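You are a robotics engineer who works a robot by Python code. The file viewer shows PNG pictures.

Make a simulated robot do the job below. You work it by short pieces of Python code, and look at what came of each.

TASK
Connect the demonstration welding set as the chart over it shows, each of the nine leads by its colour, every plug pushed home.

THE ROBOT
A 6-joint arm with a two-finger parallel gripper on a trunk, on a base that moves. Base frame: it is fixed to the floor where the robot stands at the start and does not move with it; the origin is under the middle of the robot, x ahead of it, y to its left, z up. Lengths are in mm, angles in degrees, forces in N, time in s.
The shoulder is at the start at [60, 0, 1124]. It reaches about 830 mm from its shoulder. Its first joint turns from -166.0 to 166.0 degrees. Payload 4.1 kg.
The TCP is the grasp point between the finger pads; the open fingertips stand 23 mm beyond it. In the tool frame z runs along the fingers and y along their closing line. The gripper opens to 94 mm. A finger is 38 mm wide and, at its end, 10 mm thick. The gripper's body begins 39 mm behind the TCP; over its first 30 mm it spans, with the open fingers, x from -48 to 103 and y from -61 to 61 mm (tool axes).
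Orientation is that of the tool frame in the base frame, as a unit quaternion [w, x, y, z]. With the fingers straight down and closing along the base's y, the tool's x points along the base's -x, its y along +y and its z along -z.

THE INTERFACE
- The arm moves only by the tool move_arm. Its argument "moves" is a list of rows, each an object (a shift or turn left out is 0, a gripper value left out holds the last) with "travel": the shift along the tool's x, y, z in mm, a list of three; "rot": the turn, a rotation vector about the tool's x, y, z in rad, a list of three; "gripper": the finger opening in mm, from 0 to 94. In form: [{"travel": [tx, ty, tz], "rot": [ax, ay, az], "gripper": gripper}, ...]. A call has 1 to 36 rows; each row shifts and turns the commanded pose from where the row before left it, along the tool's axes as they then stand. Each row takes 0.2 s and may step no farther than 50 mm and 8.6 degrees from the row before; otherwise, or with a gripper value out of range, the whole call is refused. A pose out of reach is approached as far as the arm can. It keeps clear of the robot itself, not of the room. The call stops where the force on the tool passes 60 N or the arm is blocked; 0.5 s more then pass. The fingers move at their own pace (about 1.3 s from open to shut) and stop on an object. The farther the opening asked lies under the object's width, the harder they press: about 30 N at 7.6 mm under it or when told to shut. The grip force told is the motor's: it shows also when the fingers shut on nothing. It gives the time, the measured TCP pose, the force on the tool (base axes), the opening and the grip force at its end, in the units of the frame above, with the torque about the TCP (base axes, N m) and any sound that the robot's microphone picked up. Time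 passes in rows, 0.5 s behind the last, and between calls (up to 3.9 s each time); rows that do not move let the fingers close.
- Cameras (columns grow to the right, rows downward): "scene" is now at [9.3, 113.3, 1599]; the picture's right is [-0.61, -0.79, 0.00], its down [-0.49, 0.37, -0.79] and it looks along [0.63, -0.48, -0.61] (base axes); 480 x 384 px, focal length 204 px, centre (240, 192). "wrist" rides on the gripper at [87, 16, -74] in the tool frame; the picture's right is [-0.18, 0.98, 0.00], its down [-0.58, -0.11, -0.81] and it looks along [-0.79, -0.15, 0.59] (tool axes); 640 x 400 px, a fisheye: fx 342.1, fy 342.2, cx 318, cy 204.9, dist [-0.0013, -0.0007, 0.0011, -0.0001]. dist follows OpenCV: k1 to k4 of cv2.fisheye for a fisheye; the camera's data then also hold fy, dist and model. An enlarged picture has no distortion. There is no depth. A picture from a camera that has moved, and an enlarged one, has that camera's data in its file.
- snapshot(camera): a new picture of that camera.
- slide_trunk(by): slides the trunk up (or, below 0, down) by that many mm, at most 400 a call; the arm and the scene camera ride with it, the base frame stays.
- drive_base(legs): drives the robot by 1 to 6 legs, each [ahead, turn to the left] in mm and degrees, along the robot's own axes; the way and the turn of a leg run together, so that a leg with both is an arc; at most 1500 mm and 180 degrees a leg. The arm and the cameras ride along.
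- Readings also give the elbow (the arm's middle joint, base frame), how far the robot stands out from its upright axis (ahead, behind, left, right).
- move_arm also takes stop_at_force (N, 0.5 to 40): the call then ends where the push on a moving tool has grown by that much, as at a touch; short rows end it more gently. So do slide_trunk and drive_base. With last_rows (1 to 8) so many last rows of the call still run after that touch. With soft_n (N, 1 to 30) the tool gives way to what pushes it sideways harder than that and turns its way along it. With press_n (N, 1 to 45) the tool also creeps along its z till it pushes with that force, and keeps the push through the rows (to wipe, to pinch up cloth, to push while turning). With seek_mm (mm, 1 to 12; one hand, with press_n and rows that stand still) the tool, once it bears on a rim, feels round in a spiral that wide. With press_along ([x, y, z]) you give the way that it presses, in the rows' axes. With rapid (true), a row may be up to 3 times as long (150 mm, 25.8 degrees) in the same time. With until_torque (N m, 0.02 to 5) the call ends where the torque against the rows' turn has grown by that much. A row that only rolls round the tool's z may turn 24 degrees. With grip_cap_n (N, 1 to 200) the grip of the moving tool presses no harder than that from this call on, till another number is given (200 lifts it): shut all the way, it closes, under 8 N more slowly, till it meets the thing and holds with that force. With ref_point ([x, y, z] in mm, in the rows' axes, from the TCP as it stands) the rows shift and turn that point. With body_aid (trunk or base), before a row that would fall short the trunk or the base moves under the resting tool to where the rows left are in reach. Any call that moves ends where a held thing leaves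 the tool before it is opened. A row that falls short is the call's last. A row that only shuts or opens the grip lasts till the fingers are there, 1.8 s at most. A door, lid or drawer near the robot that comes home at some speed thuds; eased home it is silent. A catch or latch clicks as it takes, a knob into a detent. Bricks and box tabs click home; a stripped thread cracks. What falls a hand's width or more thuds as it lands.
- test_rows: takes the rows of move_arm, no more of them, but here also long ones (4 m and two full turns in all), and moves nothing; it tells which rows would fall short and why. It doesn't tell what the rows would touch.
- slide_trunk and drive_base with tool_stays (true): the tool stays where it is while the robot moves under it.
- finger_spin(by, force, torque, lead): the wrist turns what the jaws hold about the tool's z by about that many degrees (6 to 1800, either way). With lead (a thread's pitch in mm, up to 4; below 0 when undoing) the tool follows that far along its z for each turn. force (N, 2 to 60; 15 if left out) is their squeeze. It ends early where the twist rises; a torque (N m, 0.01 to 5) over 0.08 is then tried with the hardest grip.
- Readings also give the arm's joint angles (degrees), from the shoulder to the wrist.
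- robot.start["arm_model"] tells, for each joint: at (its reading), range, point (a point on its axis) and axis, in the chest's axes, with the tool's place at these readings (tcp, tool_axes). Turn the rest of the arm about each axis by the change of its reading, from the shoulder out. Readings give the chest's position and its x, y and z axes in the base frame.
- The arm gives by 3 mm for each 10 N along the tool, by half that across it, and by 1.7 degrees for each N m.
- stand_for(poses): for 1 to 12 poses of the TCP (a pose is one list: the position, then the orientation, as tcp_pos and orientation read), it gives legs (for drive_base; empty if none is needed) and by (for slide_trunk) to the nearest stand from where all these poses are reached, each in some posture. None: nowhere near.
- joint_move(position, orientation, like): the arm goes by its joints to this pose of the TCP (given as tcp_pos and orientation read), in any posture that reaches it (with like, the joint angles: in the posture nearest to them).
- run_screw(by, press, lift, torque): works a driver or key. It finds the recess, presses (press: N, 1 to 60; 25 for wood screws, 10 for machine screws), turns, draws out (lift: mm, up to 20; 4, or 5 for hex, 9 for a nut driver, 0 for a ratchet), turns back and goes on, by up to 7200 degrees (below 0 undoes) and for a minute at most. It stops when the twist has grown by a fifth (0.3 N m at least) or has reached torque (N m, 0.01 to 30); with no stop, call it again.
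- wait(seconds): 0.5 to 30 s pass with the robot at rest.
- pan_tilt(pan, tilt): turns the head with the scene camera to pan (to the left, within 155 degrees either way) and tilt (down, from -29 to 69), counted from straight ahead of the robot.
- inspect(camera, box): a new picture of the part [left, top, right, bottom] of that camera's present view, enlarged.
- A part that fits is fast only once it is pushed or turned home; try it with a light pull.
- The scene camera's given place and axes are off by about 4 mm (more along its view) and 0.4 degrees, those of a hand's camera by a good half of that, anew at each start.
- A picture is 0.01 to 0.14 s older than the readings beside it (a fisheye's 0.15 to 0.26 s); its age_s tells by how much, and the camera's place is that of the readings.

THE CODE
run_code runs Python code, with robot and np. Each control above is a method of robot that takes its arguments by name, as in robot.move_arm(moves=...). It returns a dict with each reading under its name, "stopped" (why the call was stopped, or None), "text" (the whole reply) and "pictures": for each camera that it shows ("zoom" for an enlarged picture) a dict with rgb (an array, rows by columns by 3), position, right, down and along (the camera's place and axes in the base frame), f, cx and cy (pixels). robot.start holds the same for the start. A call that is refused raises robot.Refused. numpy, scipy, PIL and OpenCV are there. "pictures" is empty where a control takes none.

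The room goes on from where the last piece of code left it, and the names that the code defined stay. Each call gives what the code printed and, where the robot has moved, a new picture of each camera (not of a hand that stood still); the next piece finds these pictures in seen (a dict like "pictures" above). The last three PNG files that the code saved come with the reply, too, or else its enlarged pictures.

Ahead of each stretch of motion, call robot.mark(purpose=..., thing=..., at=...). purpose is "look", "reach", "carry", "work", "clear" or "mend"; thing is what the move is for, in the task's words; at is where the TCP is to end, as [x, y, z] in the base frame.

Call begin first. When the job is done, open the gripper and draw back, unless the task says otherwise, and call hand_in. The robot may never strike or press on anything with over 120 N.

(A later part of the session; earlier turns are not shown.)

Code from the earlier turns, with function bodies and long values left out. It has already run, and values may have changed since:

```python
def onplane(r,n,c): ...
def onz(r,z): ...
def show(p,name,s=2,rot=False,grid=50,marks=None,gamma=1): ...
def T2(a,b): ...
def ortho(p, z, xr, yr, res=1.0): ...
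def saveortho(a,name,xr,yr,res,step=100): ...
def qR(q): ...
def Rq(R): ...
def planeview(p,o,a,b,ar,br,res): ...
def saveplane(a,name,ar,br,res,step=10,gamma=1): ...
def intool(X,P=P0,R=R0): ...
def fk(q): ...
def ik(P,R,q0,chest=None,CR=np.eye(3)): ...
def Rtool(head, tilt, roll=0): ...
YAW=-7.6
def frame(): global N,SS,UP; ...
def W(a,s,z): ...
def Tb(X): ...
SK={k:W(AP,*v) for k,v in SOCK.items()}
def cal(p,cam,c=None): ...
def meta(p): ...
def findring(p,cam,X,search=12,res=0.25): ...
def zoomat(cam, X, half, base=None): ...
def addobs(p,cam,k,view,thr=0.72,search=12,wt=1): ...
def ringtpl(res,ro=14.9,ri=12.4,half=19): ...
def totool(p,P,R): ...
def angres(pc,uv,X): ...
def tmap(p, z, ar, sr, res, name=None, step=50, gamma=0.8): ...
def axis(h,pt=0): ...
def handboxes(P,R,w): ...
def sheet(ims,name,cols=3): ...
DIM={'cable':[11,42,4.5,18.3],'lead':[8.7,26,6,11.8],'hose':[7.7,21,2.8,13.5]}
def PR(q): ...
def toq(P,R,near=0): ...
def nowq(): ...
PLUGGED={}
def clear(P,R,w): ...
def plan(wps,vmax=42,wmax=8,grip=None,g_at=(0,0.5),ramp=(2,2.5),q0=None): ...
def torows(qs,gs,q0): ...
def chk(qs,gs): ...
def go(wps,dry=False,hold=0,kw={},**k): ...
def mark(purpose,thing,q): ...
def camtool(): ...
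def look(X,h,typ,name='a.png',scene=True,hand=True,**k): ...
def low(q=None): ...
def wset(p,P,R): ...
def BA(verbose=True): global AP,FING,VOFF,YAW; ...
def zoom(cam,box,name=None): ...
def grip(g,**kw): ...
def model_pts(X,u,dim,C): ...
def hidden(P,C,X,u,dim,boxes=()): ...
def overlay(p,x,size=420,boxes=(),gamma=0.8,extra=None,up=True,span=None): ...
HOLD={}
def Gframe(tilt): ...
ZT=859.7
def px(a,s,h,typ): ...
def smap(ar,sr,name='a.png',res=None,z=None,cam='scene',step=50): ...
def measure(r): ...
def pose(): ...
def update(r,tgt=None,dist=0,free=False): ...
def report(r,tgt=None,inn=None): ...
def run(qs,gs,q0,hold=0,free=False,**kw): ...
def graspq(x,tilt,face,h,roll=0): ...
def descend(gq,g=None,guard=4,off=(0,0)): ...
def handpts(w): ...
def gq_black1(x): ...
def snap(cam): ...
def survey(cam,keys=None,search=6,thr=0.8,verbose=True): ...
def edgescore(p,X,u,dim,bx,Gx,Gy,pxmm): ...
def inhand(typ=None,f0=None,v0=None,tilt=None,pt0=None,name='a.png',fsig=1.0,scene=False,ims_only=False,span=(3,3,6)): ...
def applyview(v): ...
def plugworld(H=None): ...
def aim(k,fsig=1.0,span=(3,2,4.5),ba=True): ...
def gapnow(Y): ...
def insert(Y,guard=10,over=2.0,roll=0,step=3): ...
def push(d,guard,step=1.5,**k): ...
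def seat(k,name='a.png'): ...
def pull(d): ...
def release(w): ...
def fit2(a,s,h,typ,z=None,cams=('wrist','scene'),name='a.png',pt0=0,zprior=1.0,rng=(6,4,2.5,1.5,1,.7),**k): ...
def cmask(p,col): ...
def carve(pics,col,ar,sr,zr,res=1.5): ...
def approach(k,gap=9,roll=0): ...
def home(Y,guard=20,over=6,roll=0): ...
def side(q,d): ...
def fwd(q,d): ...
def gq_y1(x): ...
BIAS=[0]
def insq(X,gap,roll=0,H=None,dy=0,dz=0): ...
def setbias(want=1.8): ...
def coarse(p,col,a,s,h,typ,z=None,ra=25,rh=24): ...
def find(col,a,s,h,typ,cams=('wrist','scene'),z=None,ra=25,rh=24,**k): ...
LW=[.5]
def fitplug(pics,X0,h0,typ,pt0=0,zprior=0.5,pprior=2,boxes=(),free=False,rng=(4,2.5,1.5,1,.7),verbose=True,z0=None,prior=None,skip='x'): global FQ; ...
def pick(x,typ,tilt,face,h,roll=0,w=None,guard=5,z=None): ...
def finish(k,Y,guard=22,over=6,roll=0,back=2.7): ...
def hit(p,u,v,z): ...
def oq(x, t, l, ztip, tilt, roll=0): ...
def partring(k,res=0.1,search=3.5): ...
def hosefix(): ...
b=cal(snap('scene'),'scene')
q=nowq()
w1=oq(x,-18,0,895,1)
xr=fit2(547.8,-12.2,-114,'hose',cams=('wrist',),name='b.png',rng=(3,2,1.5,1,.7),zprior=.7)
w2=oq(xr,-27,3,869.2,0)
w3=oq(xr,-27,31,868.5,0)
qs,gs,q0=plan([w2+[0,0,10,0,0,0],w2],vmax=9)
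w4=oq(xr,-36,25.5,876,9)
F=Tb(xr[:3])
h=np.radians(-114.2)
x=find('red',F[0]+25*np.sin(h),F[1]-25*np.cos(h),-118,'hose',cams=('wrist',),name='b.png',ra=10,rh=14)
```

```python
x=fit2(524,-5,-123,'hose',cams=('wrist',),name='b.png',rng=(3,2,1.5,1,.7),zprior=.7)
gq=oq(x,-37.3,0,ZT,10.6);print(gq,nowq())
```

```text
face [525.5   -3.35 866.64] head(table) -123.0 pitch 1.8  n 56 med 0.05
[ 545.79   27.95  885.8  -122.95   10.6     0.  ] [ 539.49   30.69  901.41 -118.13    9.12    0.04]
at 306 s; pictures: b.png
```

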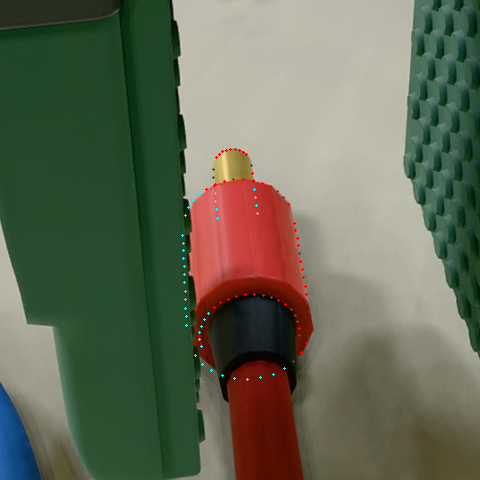

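```python
gq=oq(x,-37.4,1.2,ZT-1.1,10.8);q=nowq()
qs,gs,q0=plan([gq+[0,0,9,0,0,0]],vmax=6,grip=19.5,g_at=(0,.3))
r=run(qs,gs,q0)
qs,gs,q0=plan([gq],vmax=4)
r=run(qs,gs,q0,stop_at_force=6)
if not r['stopped'] or nowq()[2]<gq[2]+2.2:
    r=grip(0);HOLD.clear()
    inhand('hose',37.6,-19.5,10.8,1.5,fsig=1.5,span=(2,2,1.5))
```

```text
t 306.6 q [ 544.9   28.7  893.8 -122.9   10.8   -0.1] meas-tgt [0.1 0.2 0.1] ang [ 0.  -0.  -0.1] F [ 0.4  0.3 -0.9] w 19.4 gf 0.0 
t 307.9 q [ 544.8   28.8  885.2 -122.9   10.7   -0.1] meas-tgt [-0.3  0.3  1.4] ang [ 0.  -0.1 -0.1] F [-0.6 -0.7  3.3] w 19.4 gf 0.0 
t 308.7 q [ 544.8   28.8  885.2 -122.9   10.7   -0.1]  F [-0.2  0.8  3.9] w 12.5 gf 29.7 
    mean force: [-0.62, 0.2, 3.56]
in hand: face f 37.83 y 0.02 v -19.72 pitch 4.4 score 0.81
at 309 s; pictures: scene, wrist, a.png
```

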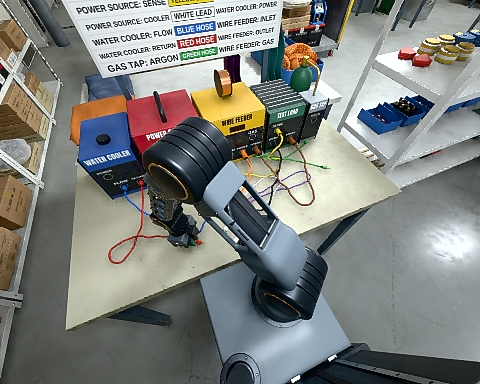

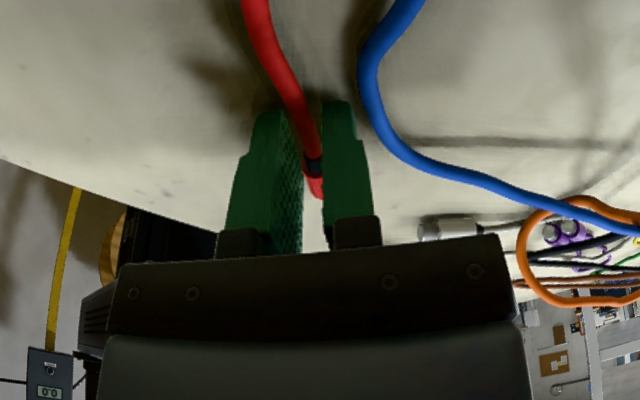

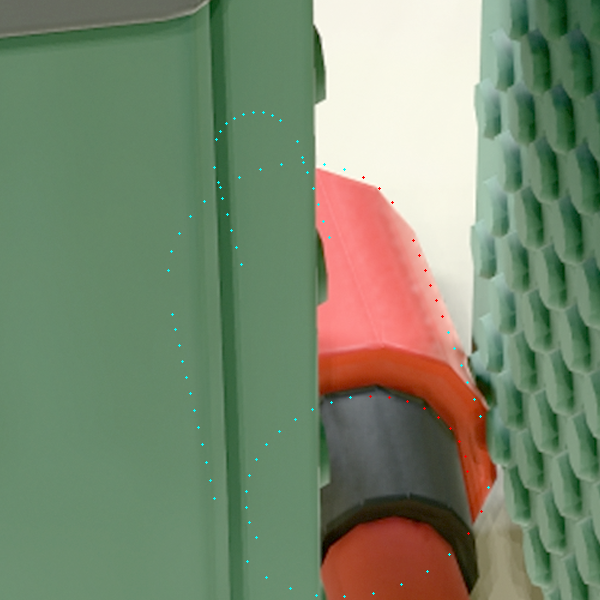

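```python
HOLD.update(f=37.8,v=-19.8,pt=2.2);BIAS[0]=4;q=nowq()
so=insq(SK['f_outlet'],DIM['hose'][3]+9);print(so,clear(*PR(insq(SK['f_outlet'],0)),12.4))
mark('carry','red hose',so)
r=go([q+[0,-2,32,0,0,0],np.array([590,-50,1000,-90,12,0.]),np.array([680,-160,1035,-45,13,0.]),np.array([760,-230,1025,-8,13,0.]),so+[-3,0,50,0,0,0],so],vmax=34)
Y=aim('f_outlet',span=(1.5,1.5,2))
pz=zoom('scene',[110,120,330,320]); show(pz,'z1.png',s=1100/pz['rgb'].shape[1],grid=0)
```

```text
[ 789.83 -239.76  935.29   -0.     12.6     0.  ] (np.float64(2.2058981861574694), np.float64(48.998550137582924))
rows 21 min panel gap 25.2 table gap 9.3 ik err 0.0 
 j min [-37.  14.   0.  95. -19.  31. -12.] max [  8.  42.   0. 125.   4.  45. 165.] end [  8.  42.   0.  95.   4.  31. -12.]
t 313.4 q [ 789.7 -240.2  936.    -0.    12.6    0. ] meas-tgt [-0.3 -0.8  1.3] ang [-0.  0.  0.] F [-0.1  0.4 -0.7] w 12.5 gf 30.0 
wrist {}
in hand: face f 38.09 y 0.17 v -19.81 pitch 2.9 score 0.80
ring fit 0.94 shift (right,down,scale) [0.39 0.42 1.  ] | tip - hole (a,s,z) [-8.87  0.11  1.66] axis [-0.   4.7] AP 851.2
at 313 s; pictures: scene, wrist, a.png, z1.png
```

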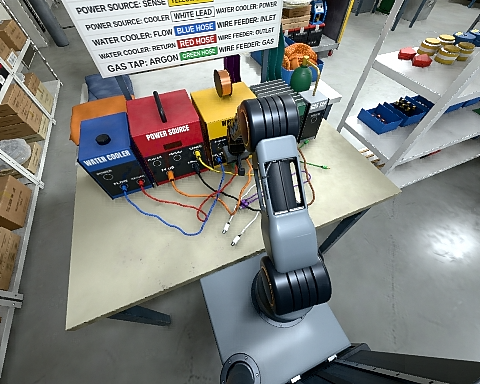

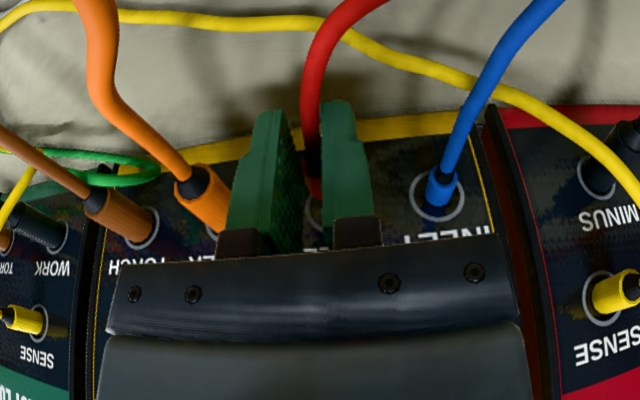

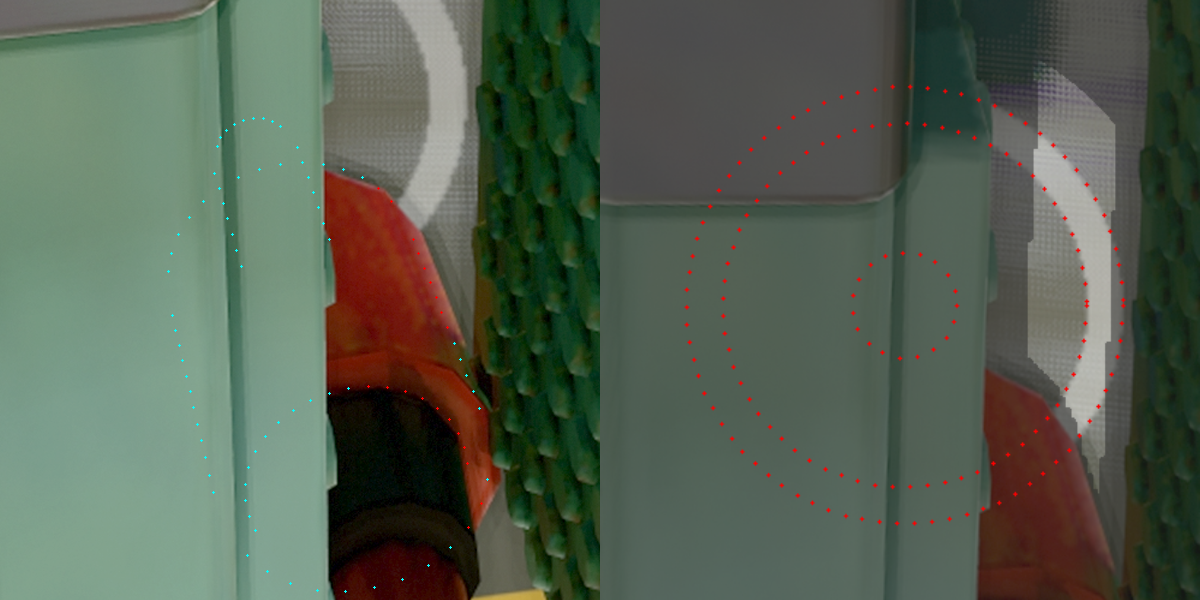

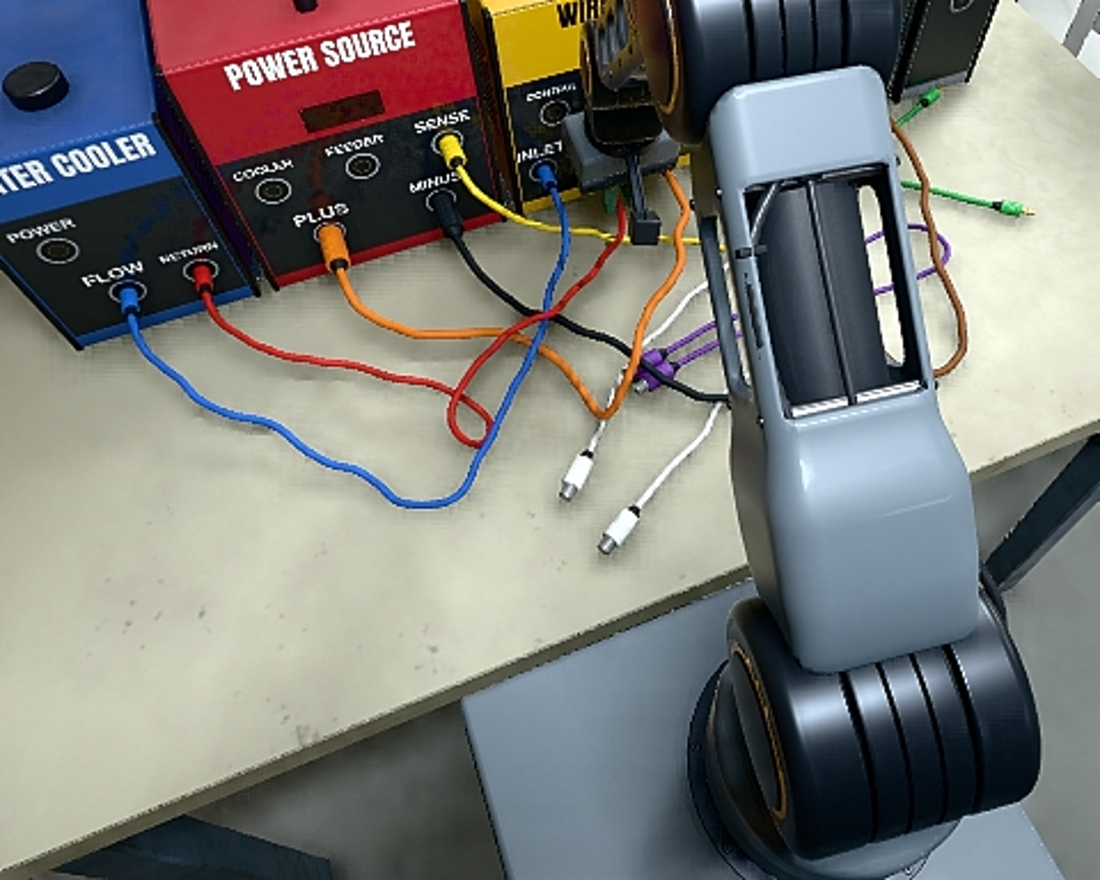

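```python
HOLD.update(f=37.8,v=-19.95,pt=2.3,y=.1);BIAS[0]=4.2
print(clear(*PR(insq(Y,0)),12.4),insq(Y,0))
mark('work','red hose',insq(Y,0))
ok=finish('f_outlet',Y,guard=20,over=5.5,back=2.0);print(ok,PLUGGED)
ims=inhand(ims_only=True,fsig=1.5,span=(3,2,6));sheet(ims,'a.png')
```

```text
(np.float64(2.342976381055564), np.float64(48.61066332135806)) [ 812.79 -240.23  934.93   -0.     12.7     0.  ]
t 315.7 q [ 812.1 -239.6  935.     0.    12.     0. ] meas-tgt [0. 0. 0.] ang [ 0.  -0.7  0. ] F [-13.6   0.    1.9] w 12.5 gf 30.2 
gap [ 0.89 -0.64  0.99] torque [0.05, 0.2, -0.01]
NO SNAP
False {'p_minus': 'cable', 't_work': 'cable', 't_sense': 'lead', 'p_sense': 'lead', 'f_torch': 'cable', 't_torch': 'cable', 'p_plus': 'cable', 'f_power': 'cable', 'c_flow': 'hose', 'f_inlet': 'hose', 'c_return': 'hose'}
in hand: face f 38.20 y 0.10 v -18.16 pitch 7.4 score 0.82
at 316 s; pictures: scene, wrist, a.png
```

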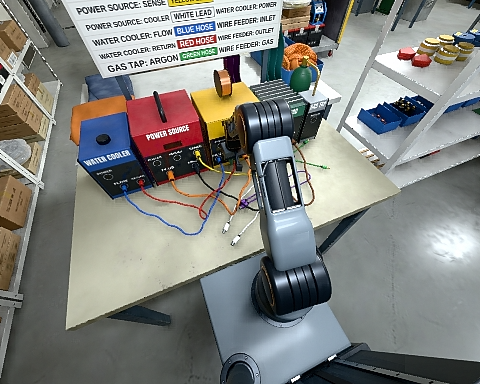

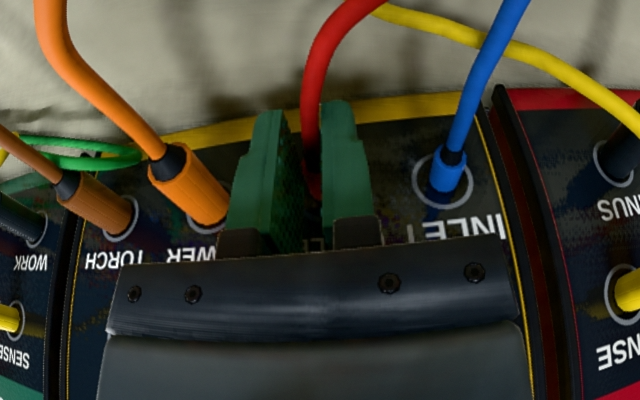

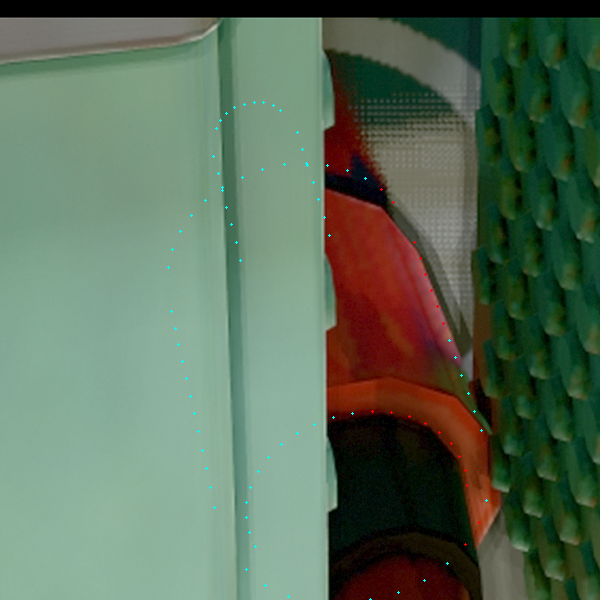

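```python
r=push(3,12);print(r['text'][:400]);print(gapnow(Y))
ims=inhand(ims_only=True,f0=37.8,v0=-19.5,pt0=3,fsig=1.5,span=(3,2,6));sheet(ims,'a.png')
```

```text
t 316.4 q [ 814.2 -239.8  935.4    0.    12.     0. ] meas-tgt [-1.8 -0.3  0.7] ang [-0.  0. -0.] F [-18.5   0.5   1.5] w 12.5 gf 30.1 
    heard: snap
clock: 316.4
tcp_pos: [774.6, -344.8, 936.1]
orientation: [0.106, 0.066, 0.992, -0.008]
ft_force: [-18.3, 2.9, 1.5]
torque: [-0.12, -0.03, -0.05]
width: 12.5
finger_force: 30.1
joint angles: [8.0, 46.3, 0.0, 87.2, 3.1, 34.6, -10.5]
elbow: [480.6, -266.6, 1316.4]
joints allow a turn about the tool's z of: [180.0, -160.0]
trunk travel left (down, up): [-554.0, 36.0]
robot x, y, heading: [181.8, -191
[-1.57 -0.48 -1.21]
in hand: face f 37.88 y 0.08 v -18.26 pitch 7.1 score 0.82
at 316 s; pictures: scene, wrist, a.png
```

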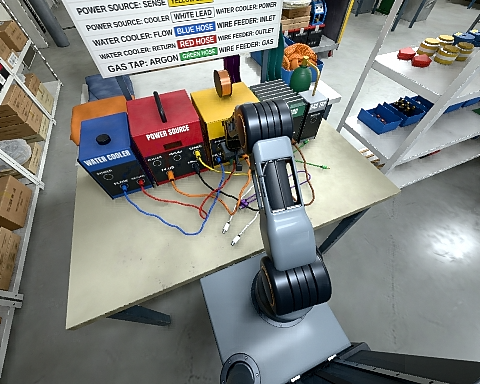

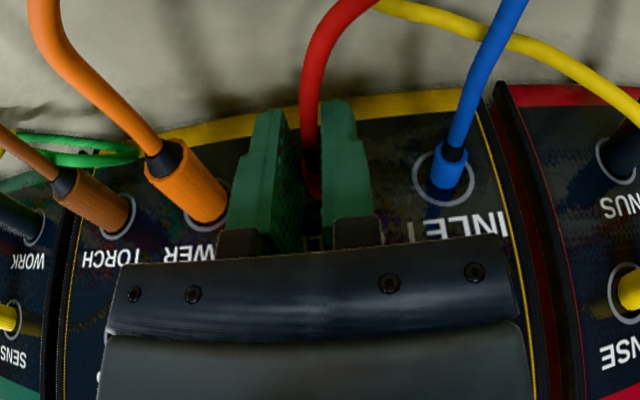

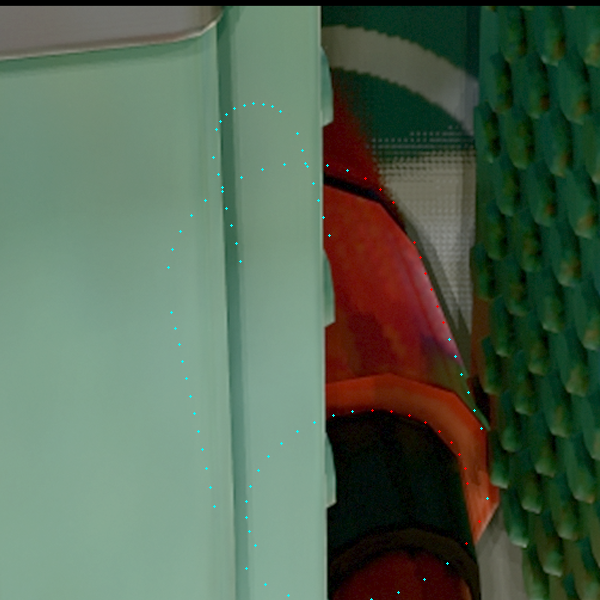

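```python
r=pull(10.2);print(gapnow(Y))
ims=inhand(ims_only=True,f0=37.8,v0=-19.5,pt0=3,fsig=1.5,span=(3,2,6));sheet(ims,'a.png')
m,pw=smap((440,720),(-290,-20),'c.png',cam='scene',z=ZT+8,step=20)
```

```text
t 317.4 q [ 813.4 -239.4  936.3    0.1   13.1   -0.1] meas-tgt [0. 0. 0.] ang [ 0.1  1.  -0.2] F [ 5.  -0.  -0.1] w 12.5 gf 30.1 
    mean force: [4.82, -0.08, -0.61]
[-0.82 -0.86 -2.67]
in hand: face f 37.96 y 0.06 v -18.54 pitch 6.5 score 0.84
at 317 s; pictures: scene, wrist, a.png, c.png
```

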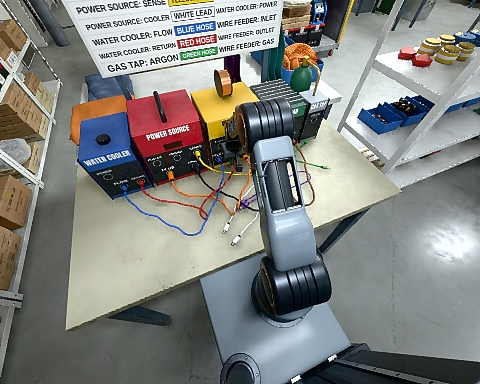

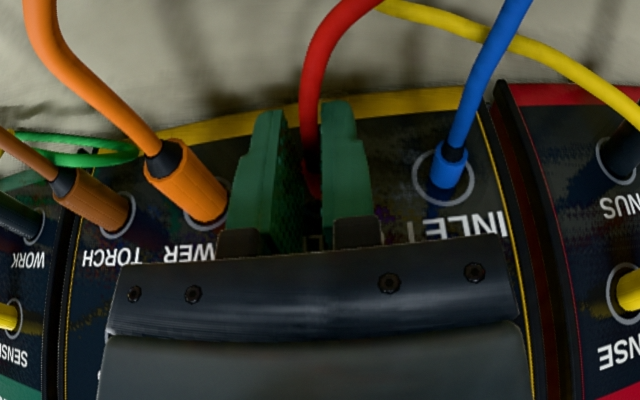

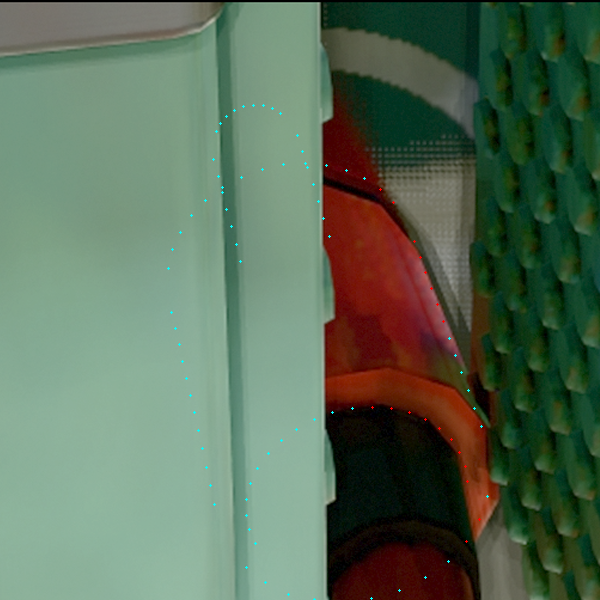

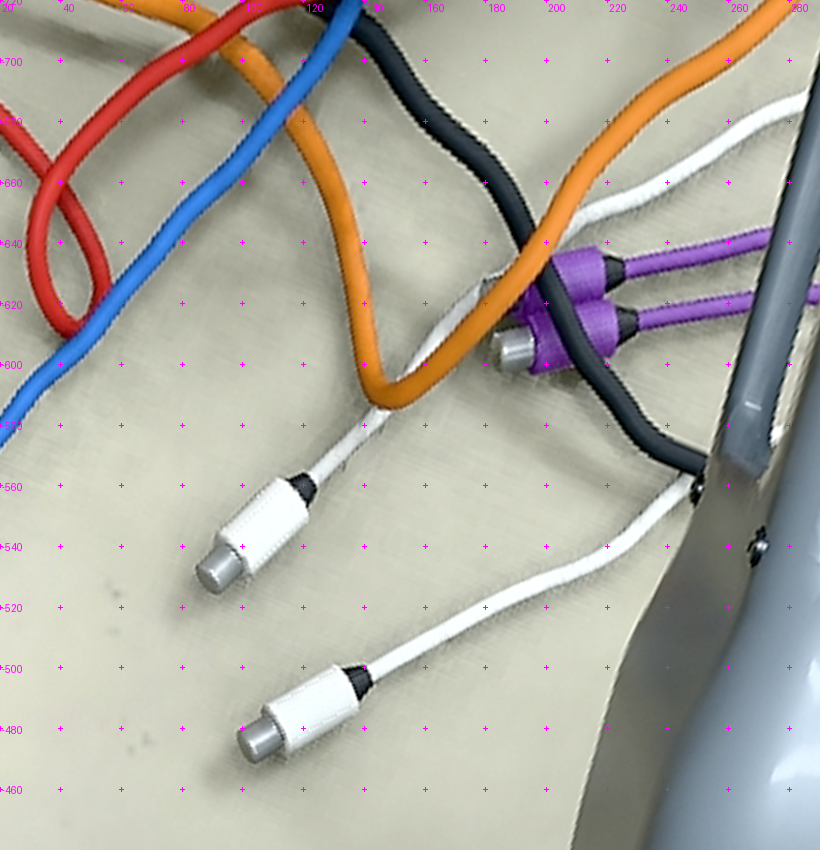

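```python
PLUGGED['f_outlet']='hose';LW[0]=.5
x=fit2(479,-112,119,'lead',cams=('scene',),name='b.png',rng=(4,3,2,1.5,1))
xw1=fit2(536,-97,134,'lead',cams=('scene',),name='c.png',rng=(4,3,2,1.5,1))
q=nowq();BIAS[0]=0
gq=oq(x,-37,0,ZT,13.5);print(gq)
mark('clear','red hose',q+[-12,0,50,0,0,0])
r=run([q+[1.5,0,0,0,0,0]]*2,[27,27],q,free=True)
mark('reach','white lead',gq)
r=go([q+[-12,0,45,0,0,0],np.array([700,-220,1030,35,13,0.]),np.array([560,-165,1000,100,13,0.]),gq+[0,0,60,0,0,0],gq+[0,0,28,0,0,0]],grip=30)
x=fit2(*Tb(x[:3])[:2],x[3]-YAW,'lead',cams=('wrist',),name='a.png',rng=(3,2,1.5,1,.7),zprior=.7)
```

```text
face [ 479.77 -110.88  868.21] head(table) 120.2 pitch -0.5  n 59 med 0.13
face [536.77 -96.37 868.3 ] head(table) 133.2 pitch 0.1  n 55 med 0.10
[ 498.39 -142.86  886.5   120.2    13.5     0.  ]
t 318.3 q [ 812.9 -240.7  935.2    0.    12.5    0.1] meas-tgt [0. 0. 0.] ang [-0.1 -0.6  0.3] F [ 0.7  0.2 -1.3] w 27.3 gf 0.0 
rows 20 min panel gap 3.7 table gap 28.0 ik err 0.0 
 j min [   2.    8.    0.   89.    3.   24. -150.] max [ 11.  44.   0. 147.  29.  42. -11.] end [   2.   20.    0.  146.   29.   24. -150.]
t 322.7 q [ 498.  -143.   912.8  120.3   13.2    0.1] meas-tgt [-0.7 -0.2 -2.6] ang [ 0.1 -0.3  0.1] F [ 0.1  0.8 -0.1] w 30.3 gf 0.2 
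face [ 479.37 -111.19  867.93] head(table) 121.0 pitch 0.5  n 79 med 0.06
at 323 s; pictures: scene, wrist, b.png, c.png, a.png
```

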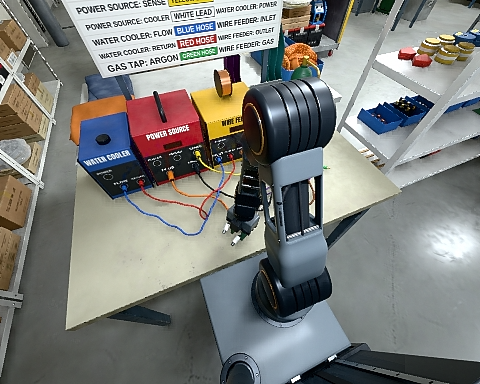

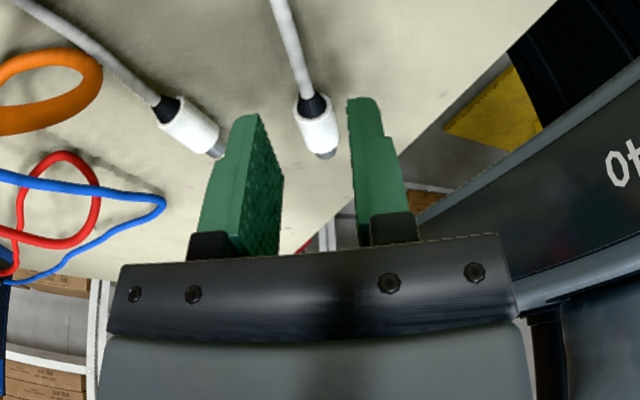

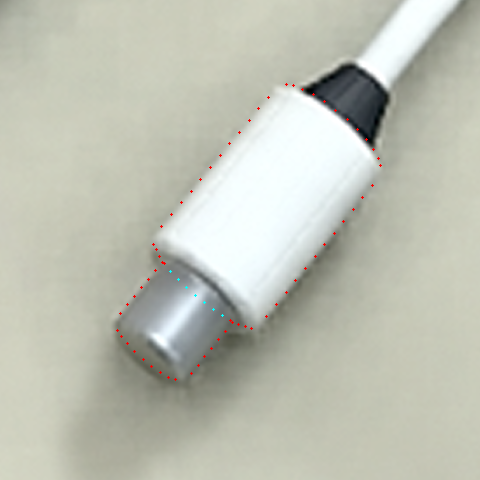

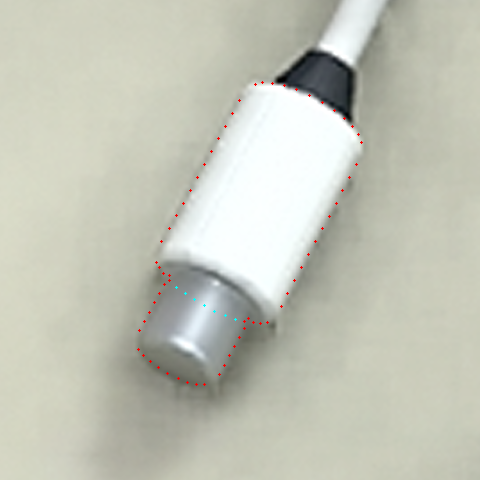

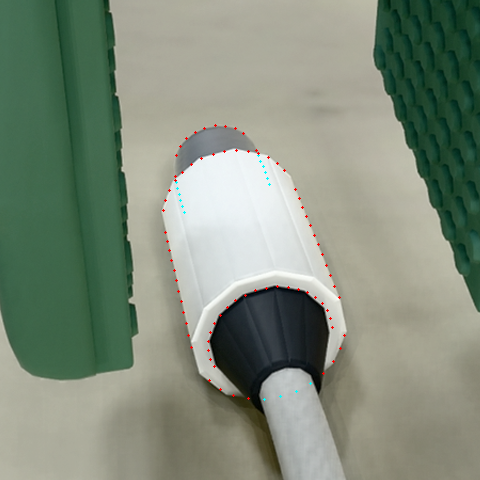

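```python
H2=dict(typ='lead',tilt=14,f=37,v=-18.1,pt=0)
go([np.array([640,100,1050,30,14,0.]),insq(SK['c_power'],-6,H=H2)],dry=True)
ok=pick(x,'lead',14,36.8,8.8,w=30,guard=6);print(ok,HOLD)
```

```text
rows 19 min panel gap -3.7 table gap 31.9 ik err 4.6 
 j min [ -39.    4.    0.   13.   -9.   24. -147.] max [  1.  79.   0. 147.  30.  77.  40.] end [-39.  79.   0.  13.  -9.  77.  40.]
t 324.6 q [ 498.4 -142.2  886.7  120.9   13.9   -0. ] meas-tgt [0.2 1.3 0.5] ang [-0.1 -0.1 -0. ] F [0.7 1.7 5.2] w 30.1 gf 0.1 
t 325.5 q [ 498.4 -142.2  886.7  120.9   13.9   -0. ]  F [-1.8 -1.7  6.4] w 16.2 gf 29.7 
    mean force: [-0.92, -0.71, 5.7]
in hand: face f 37.79 y -0.02 v -17.99 pitch 1.5 score 0.81
True {'typ': 'lead', 'tilt': 14, 'f': np.float64(37.78659476159744), 'v': np.float64(-17.985177303889596), 'pt': np.float64(1.4623889021632657), 'y': np.float64(-0.01975949587146539), 'yaw': 0, 'x': array([ 37.79,  -0.02, -17.99,   0.  ,   1.46,   8.85,  26.3 ,   5.9 ,  11.5 ])}
at 326 s; pictures: scene, wrist, a.png
```

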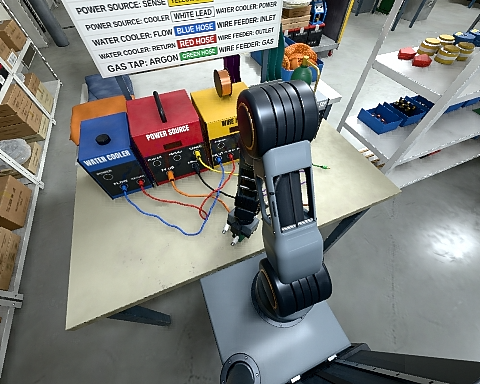

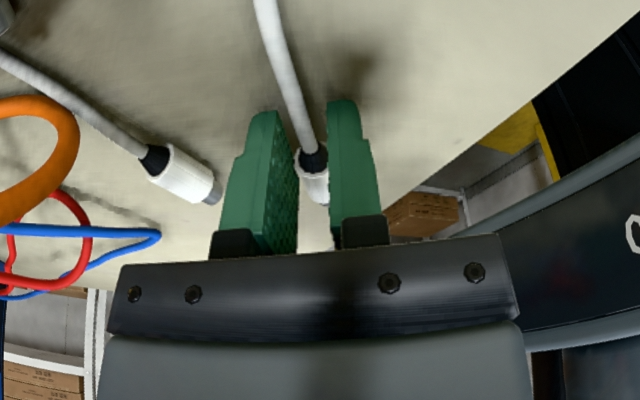

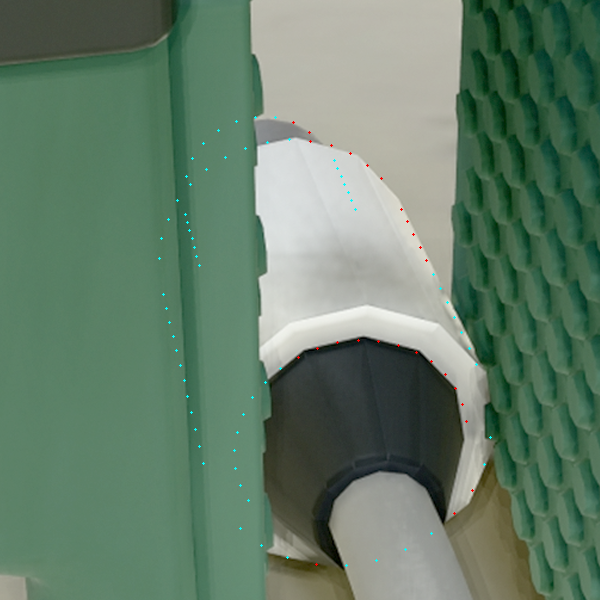

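```python
BIAS[0]=0;q=nowq()
so=insq(SK['c_power'],DIM['lead'][3]+13,roll=13);print(so)
go([np.array([640,100,1050,30,14,0.]),insq(SK['c_power'],-7,roll=13)],dry=True)
mark('carry','white lead',so)
r=go([q+[2,8,30,0,0,0],np.array([515,-50,965,105,16,0.]),np.array([545,120,985,85,16,0.]),np.array([600,300,1000,62,16,0.])],vmax=32)
pz=zoom('scene',[150,130,330,310]); show(pz,'z1.png',s=1100/pz['rgb'].shape[1],grid=0)
```

```text
[ 789.38  239.12 1005.8     0.     12.54   13.  ]
rows 19 min panel gap -5.9 table gap 6.6 ik err 0.0 
 j min [ -38.    5.    0.   38.   -4.   20. -156.] max [  1.  66.   0. 147.  37.  59.  35.] end [-36.  66.   0.  38.   4.  59.  35.]
rows 18 min panel gap 201.2 table gap 9.3 ik err 0.0 
 j min [ -54.   11.    0.   85.    4.   21. -156.] max [  2.  41.   0. 146.  34.  39. -11.] end [-54.  41.   0.  85.   4.  39. -11.]
t 329.6 q [ 600.   300.3 1000.7   62.2   16.     0.1] meas-tgt [0.1 0.5 1.4] ang [ 0.2 -0.   0.1] F [-0.5 -0.3 -0.1] w 16.3 gf 30.3
at 330 s; pictures: scene, wrist, z1.png
```

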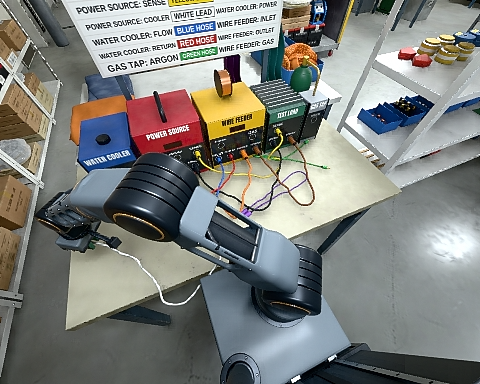

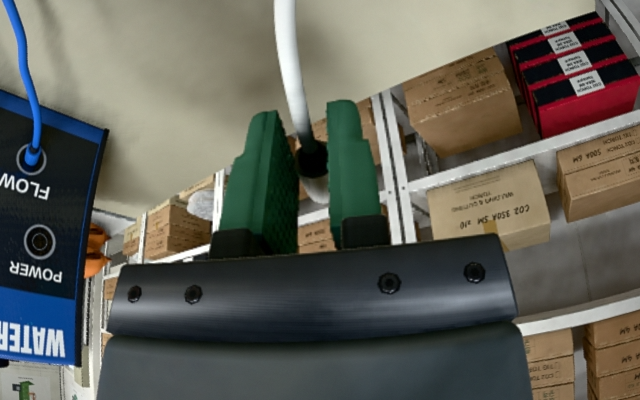

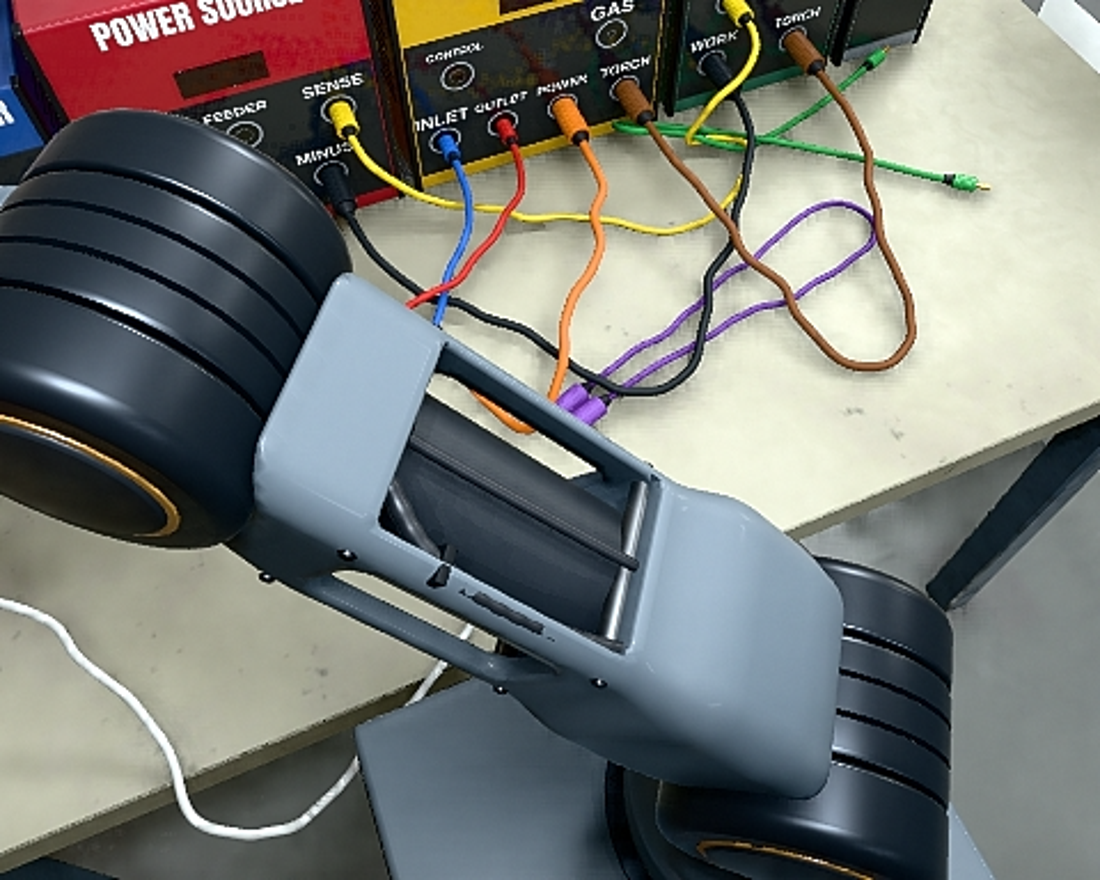

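```python
r=go([np.array([670,290,1050,35,14,4.]),so+[-35,12,22,6,0,-2],so],vmax=28)
Y=aim('c_power',span=(2,2,6))
pz=zoom('scene',[80,130,280,330]); show(pz,'z1.png',s=1100/pz['rgb'].shape[1],grid=0)
```

```text
rows 11 min panel gap 25.6 table gap 118.0 ik err 0.0 
 j min [-53.  41.   0.  54.   1.  40.  -9.] max [-37.  57.   0.  83.   3.  53.  37.] end [-37.  57.   0.  54.   3.  51.  37.]
t 332.5 q [ 789.9  238.4 1005.5   -0.1   12.7   13.1] meas-tgt [ 1.  -1.5 -0.6] ang [-0.1  0.1  0.1] F [-0.4 -0.1 -1.1] w 16.3 gf 29.9 
wrist {'p_cooler': (0.9, [1.0, -0.3]), 'p_feeder': (0.91, [1.1, -0.3])}
in hand: face f 37.70 y 0.05 v -18.06 pitch 0.4 score 0.91
ring fit 0.91 shift (right,down,scale) [ 0.69 -0.27  1.  ] | tip - hole (a,s,z) [-12.71  -0.64  -0.55] axis [ 0.1 -0.9] AP 851.2
at 333 s; pictures: scene, wrist, a.png, z1.png
```

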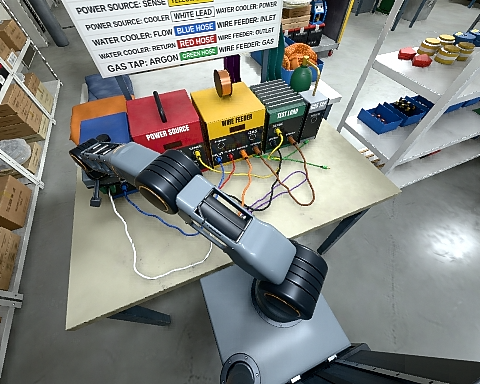

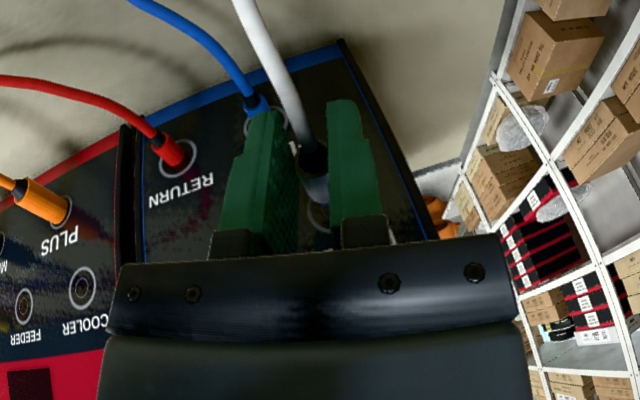

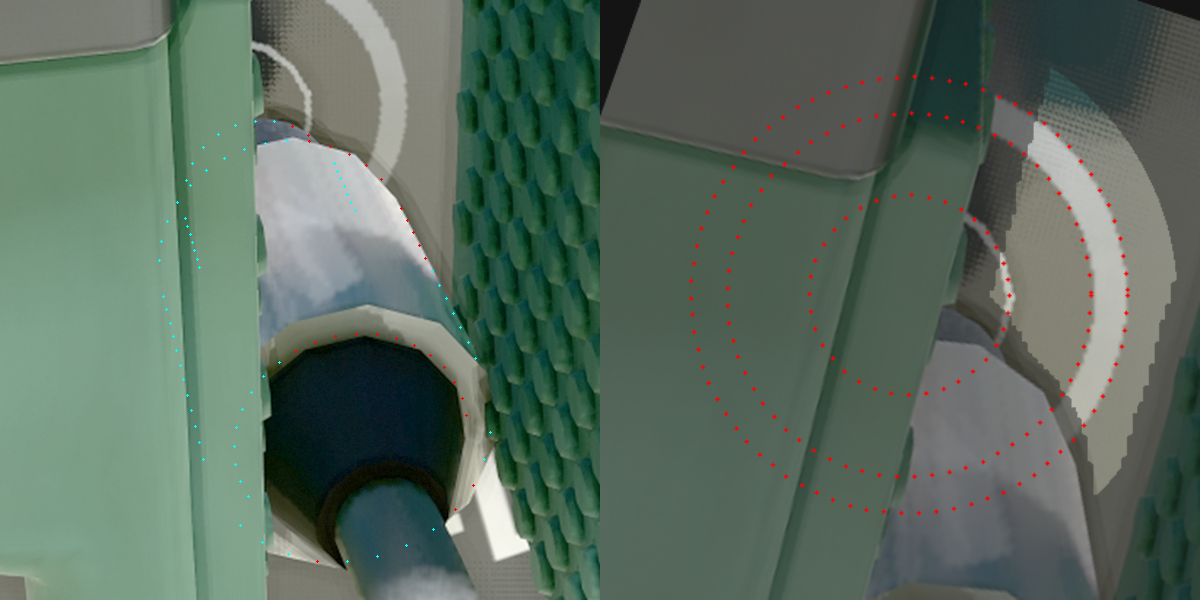

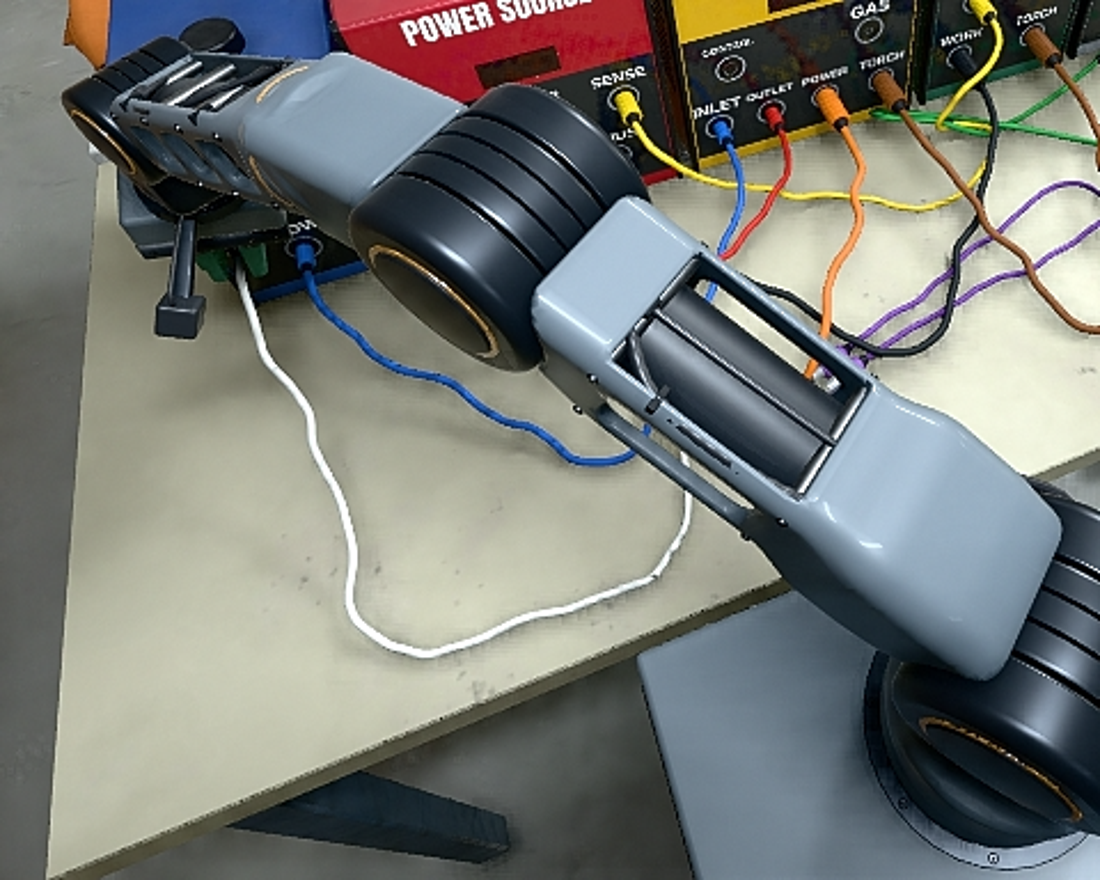

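```python
setbias()
mark('work','white lead',insq(Y,0,roll=13))
ok=finish('c_power',Y,guard=21,over=6,roll=13,back=2.2);print(ok,PLUGGED)
```

```text
bias 0.0 hand to panel at home 2.4
t 334.9 q [ 814.   239.7 1005.1   -0.1   12.7   13. ] meas-tgt [0. 0. 0.] ang [-0.1 -0.9  0. ] F [-14.7  -1.2  -1.3] w 16.2 gf 30.0 
    heard: snap
gap [-0.01 -1.16  0.96] torque [0.04, 0.29, 0.01]
t 336.2 q [ 812.9  239.3 1005.2    0.2   13.7   13.4] meas-tgt [0. 0. 0.] ang [0.3 1.  0.3] F [ 3.7  3.7 -0.8] w 16.2 gf 30.0 
    mean force: [3.38, 2.2, -1.28]
pull 3.1 N, moved -1.1 gap [ 0.81 -0.88  0.22]
True {'p_minus': 'cable', 't_work': 'cable', 't_sense': 'lead', 'p_sense': 'lead', 'f_torch': 'cable', 't_torch': 'cable', 'p_plus': 'cable', 'f_power': 'cable', 'c_flow': 'hose', 'f_inlet': 'hose', 'c_return': 'hose', 'f_outlet': 'hose', 'c_power': 'lead'}
at 336 s; pictures: scene, wrist
```

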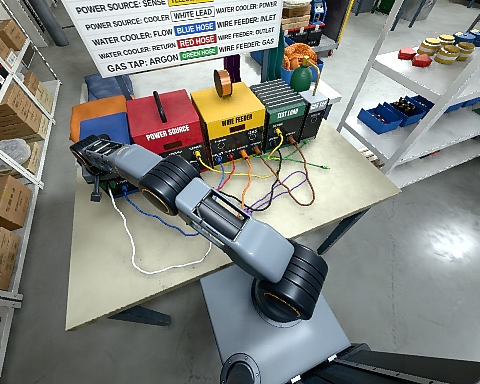

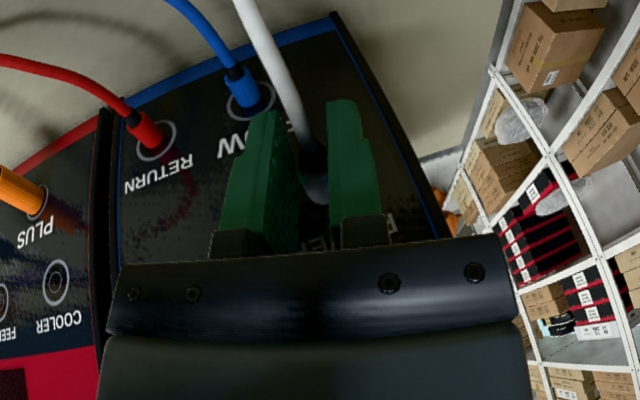

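```python
q=nowq();BIAS[0]=0
b=cal(snap('scene'),'scene')
for uv in [(205,262),(211,250),(211,242)]: print(uv,hit(b,uv[0],uv[1],ZT+5).round(0))
mark('clear','white lead',q+[-14,-8,45,0,0,0])
r=run([q+[1.5,0,0,0,0,0]]*2,[31,31],q,free=True)
hv=np.array([560,-32,975,-12,6,0.])
mark('reach','white lead',hv)
r=go([q+[-14,-8,38,0,0,-2],np.array([720,130,1065,-5,11,4.]),np.array([600,5,1020,-10,8,0.]),hv],grip=30)
```

```text
(205, 262) [455.   6. 865.]
(211, 250) [487. -26. 865.]
(211, 242) [515. -35. 865.]
t 336.9 q [ 812.7  239.  1004.7   -0.1   13.6   13. ] meas-tgt [0. 0. 0.] ang [-0.3 -0.1 -0.4] F [-0.1  0.5  0.7] w 31.4 gf 0.1 
rows 13 min panel gap 5.7 table gap 90.4 ik err 0.0 
 j min [-37.  11.   0.  46.  -9.  27.  36.] max [-26.  61.   0. 136.   2.  56.  46.] end [-26.  13.   0. 136.  -8.  27.  45.]
t 340.0 q [559.2 -32.1 975.4 -11.8   6.1   0.2] meas-tgt [-1.2 -0.2  0.6] ang [0.2 0.1 0.2] F [ 0.3  0.6 -0.2] w 30.1 gf 0.1
at 340 s; pictures: scene, wrist
```

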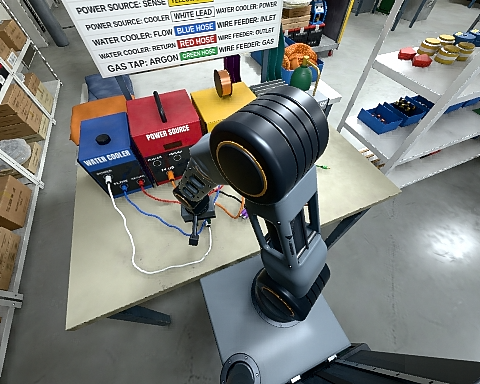

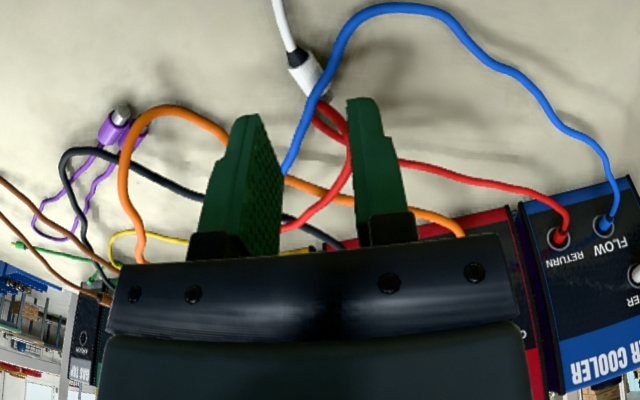

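```python
m,pw=smap((540,680),(-110,50),'c.png',cam='wrist',z=ZT+9,step=10)
m,pw=smap((540,680),(-110,50),'d.png',cam='scene',z=ZT+9,step=10)
```

```text
at 340 s; pictures: c.png, d.png
```

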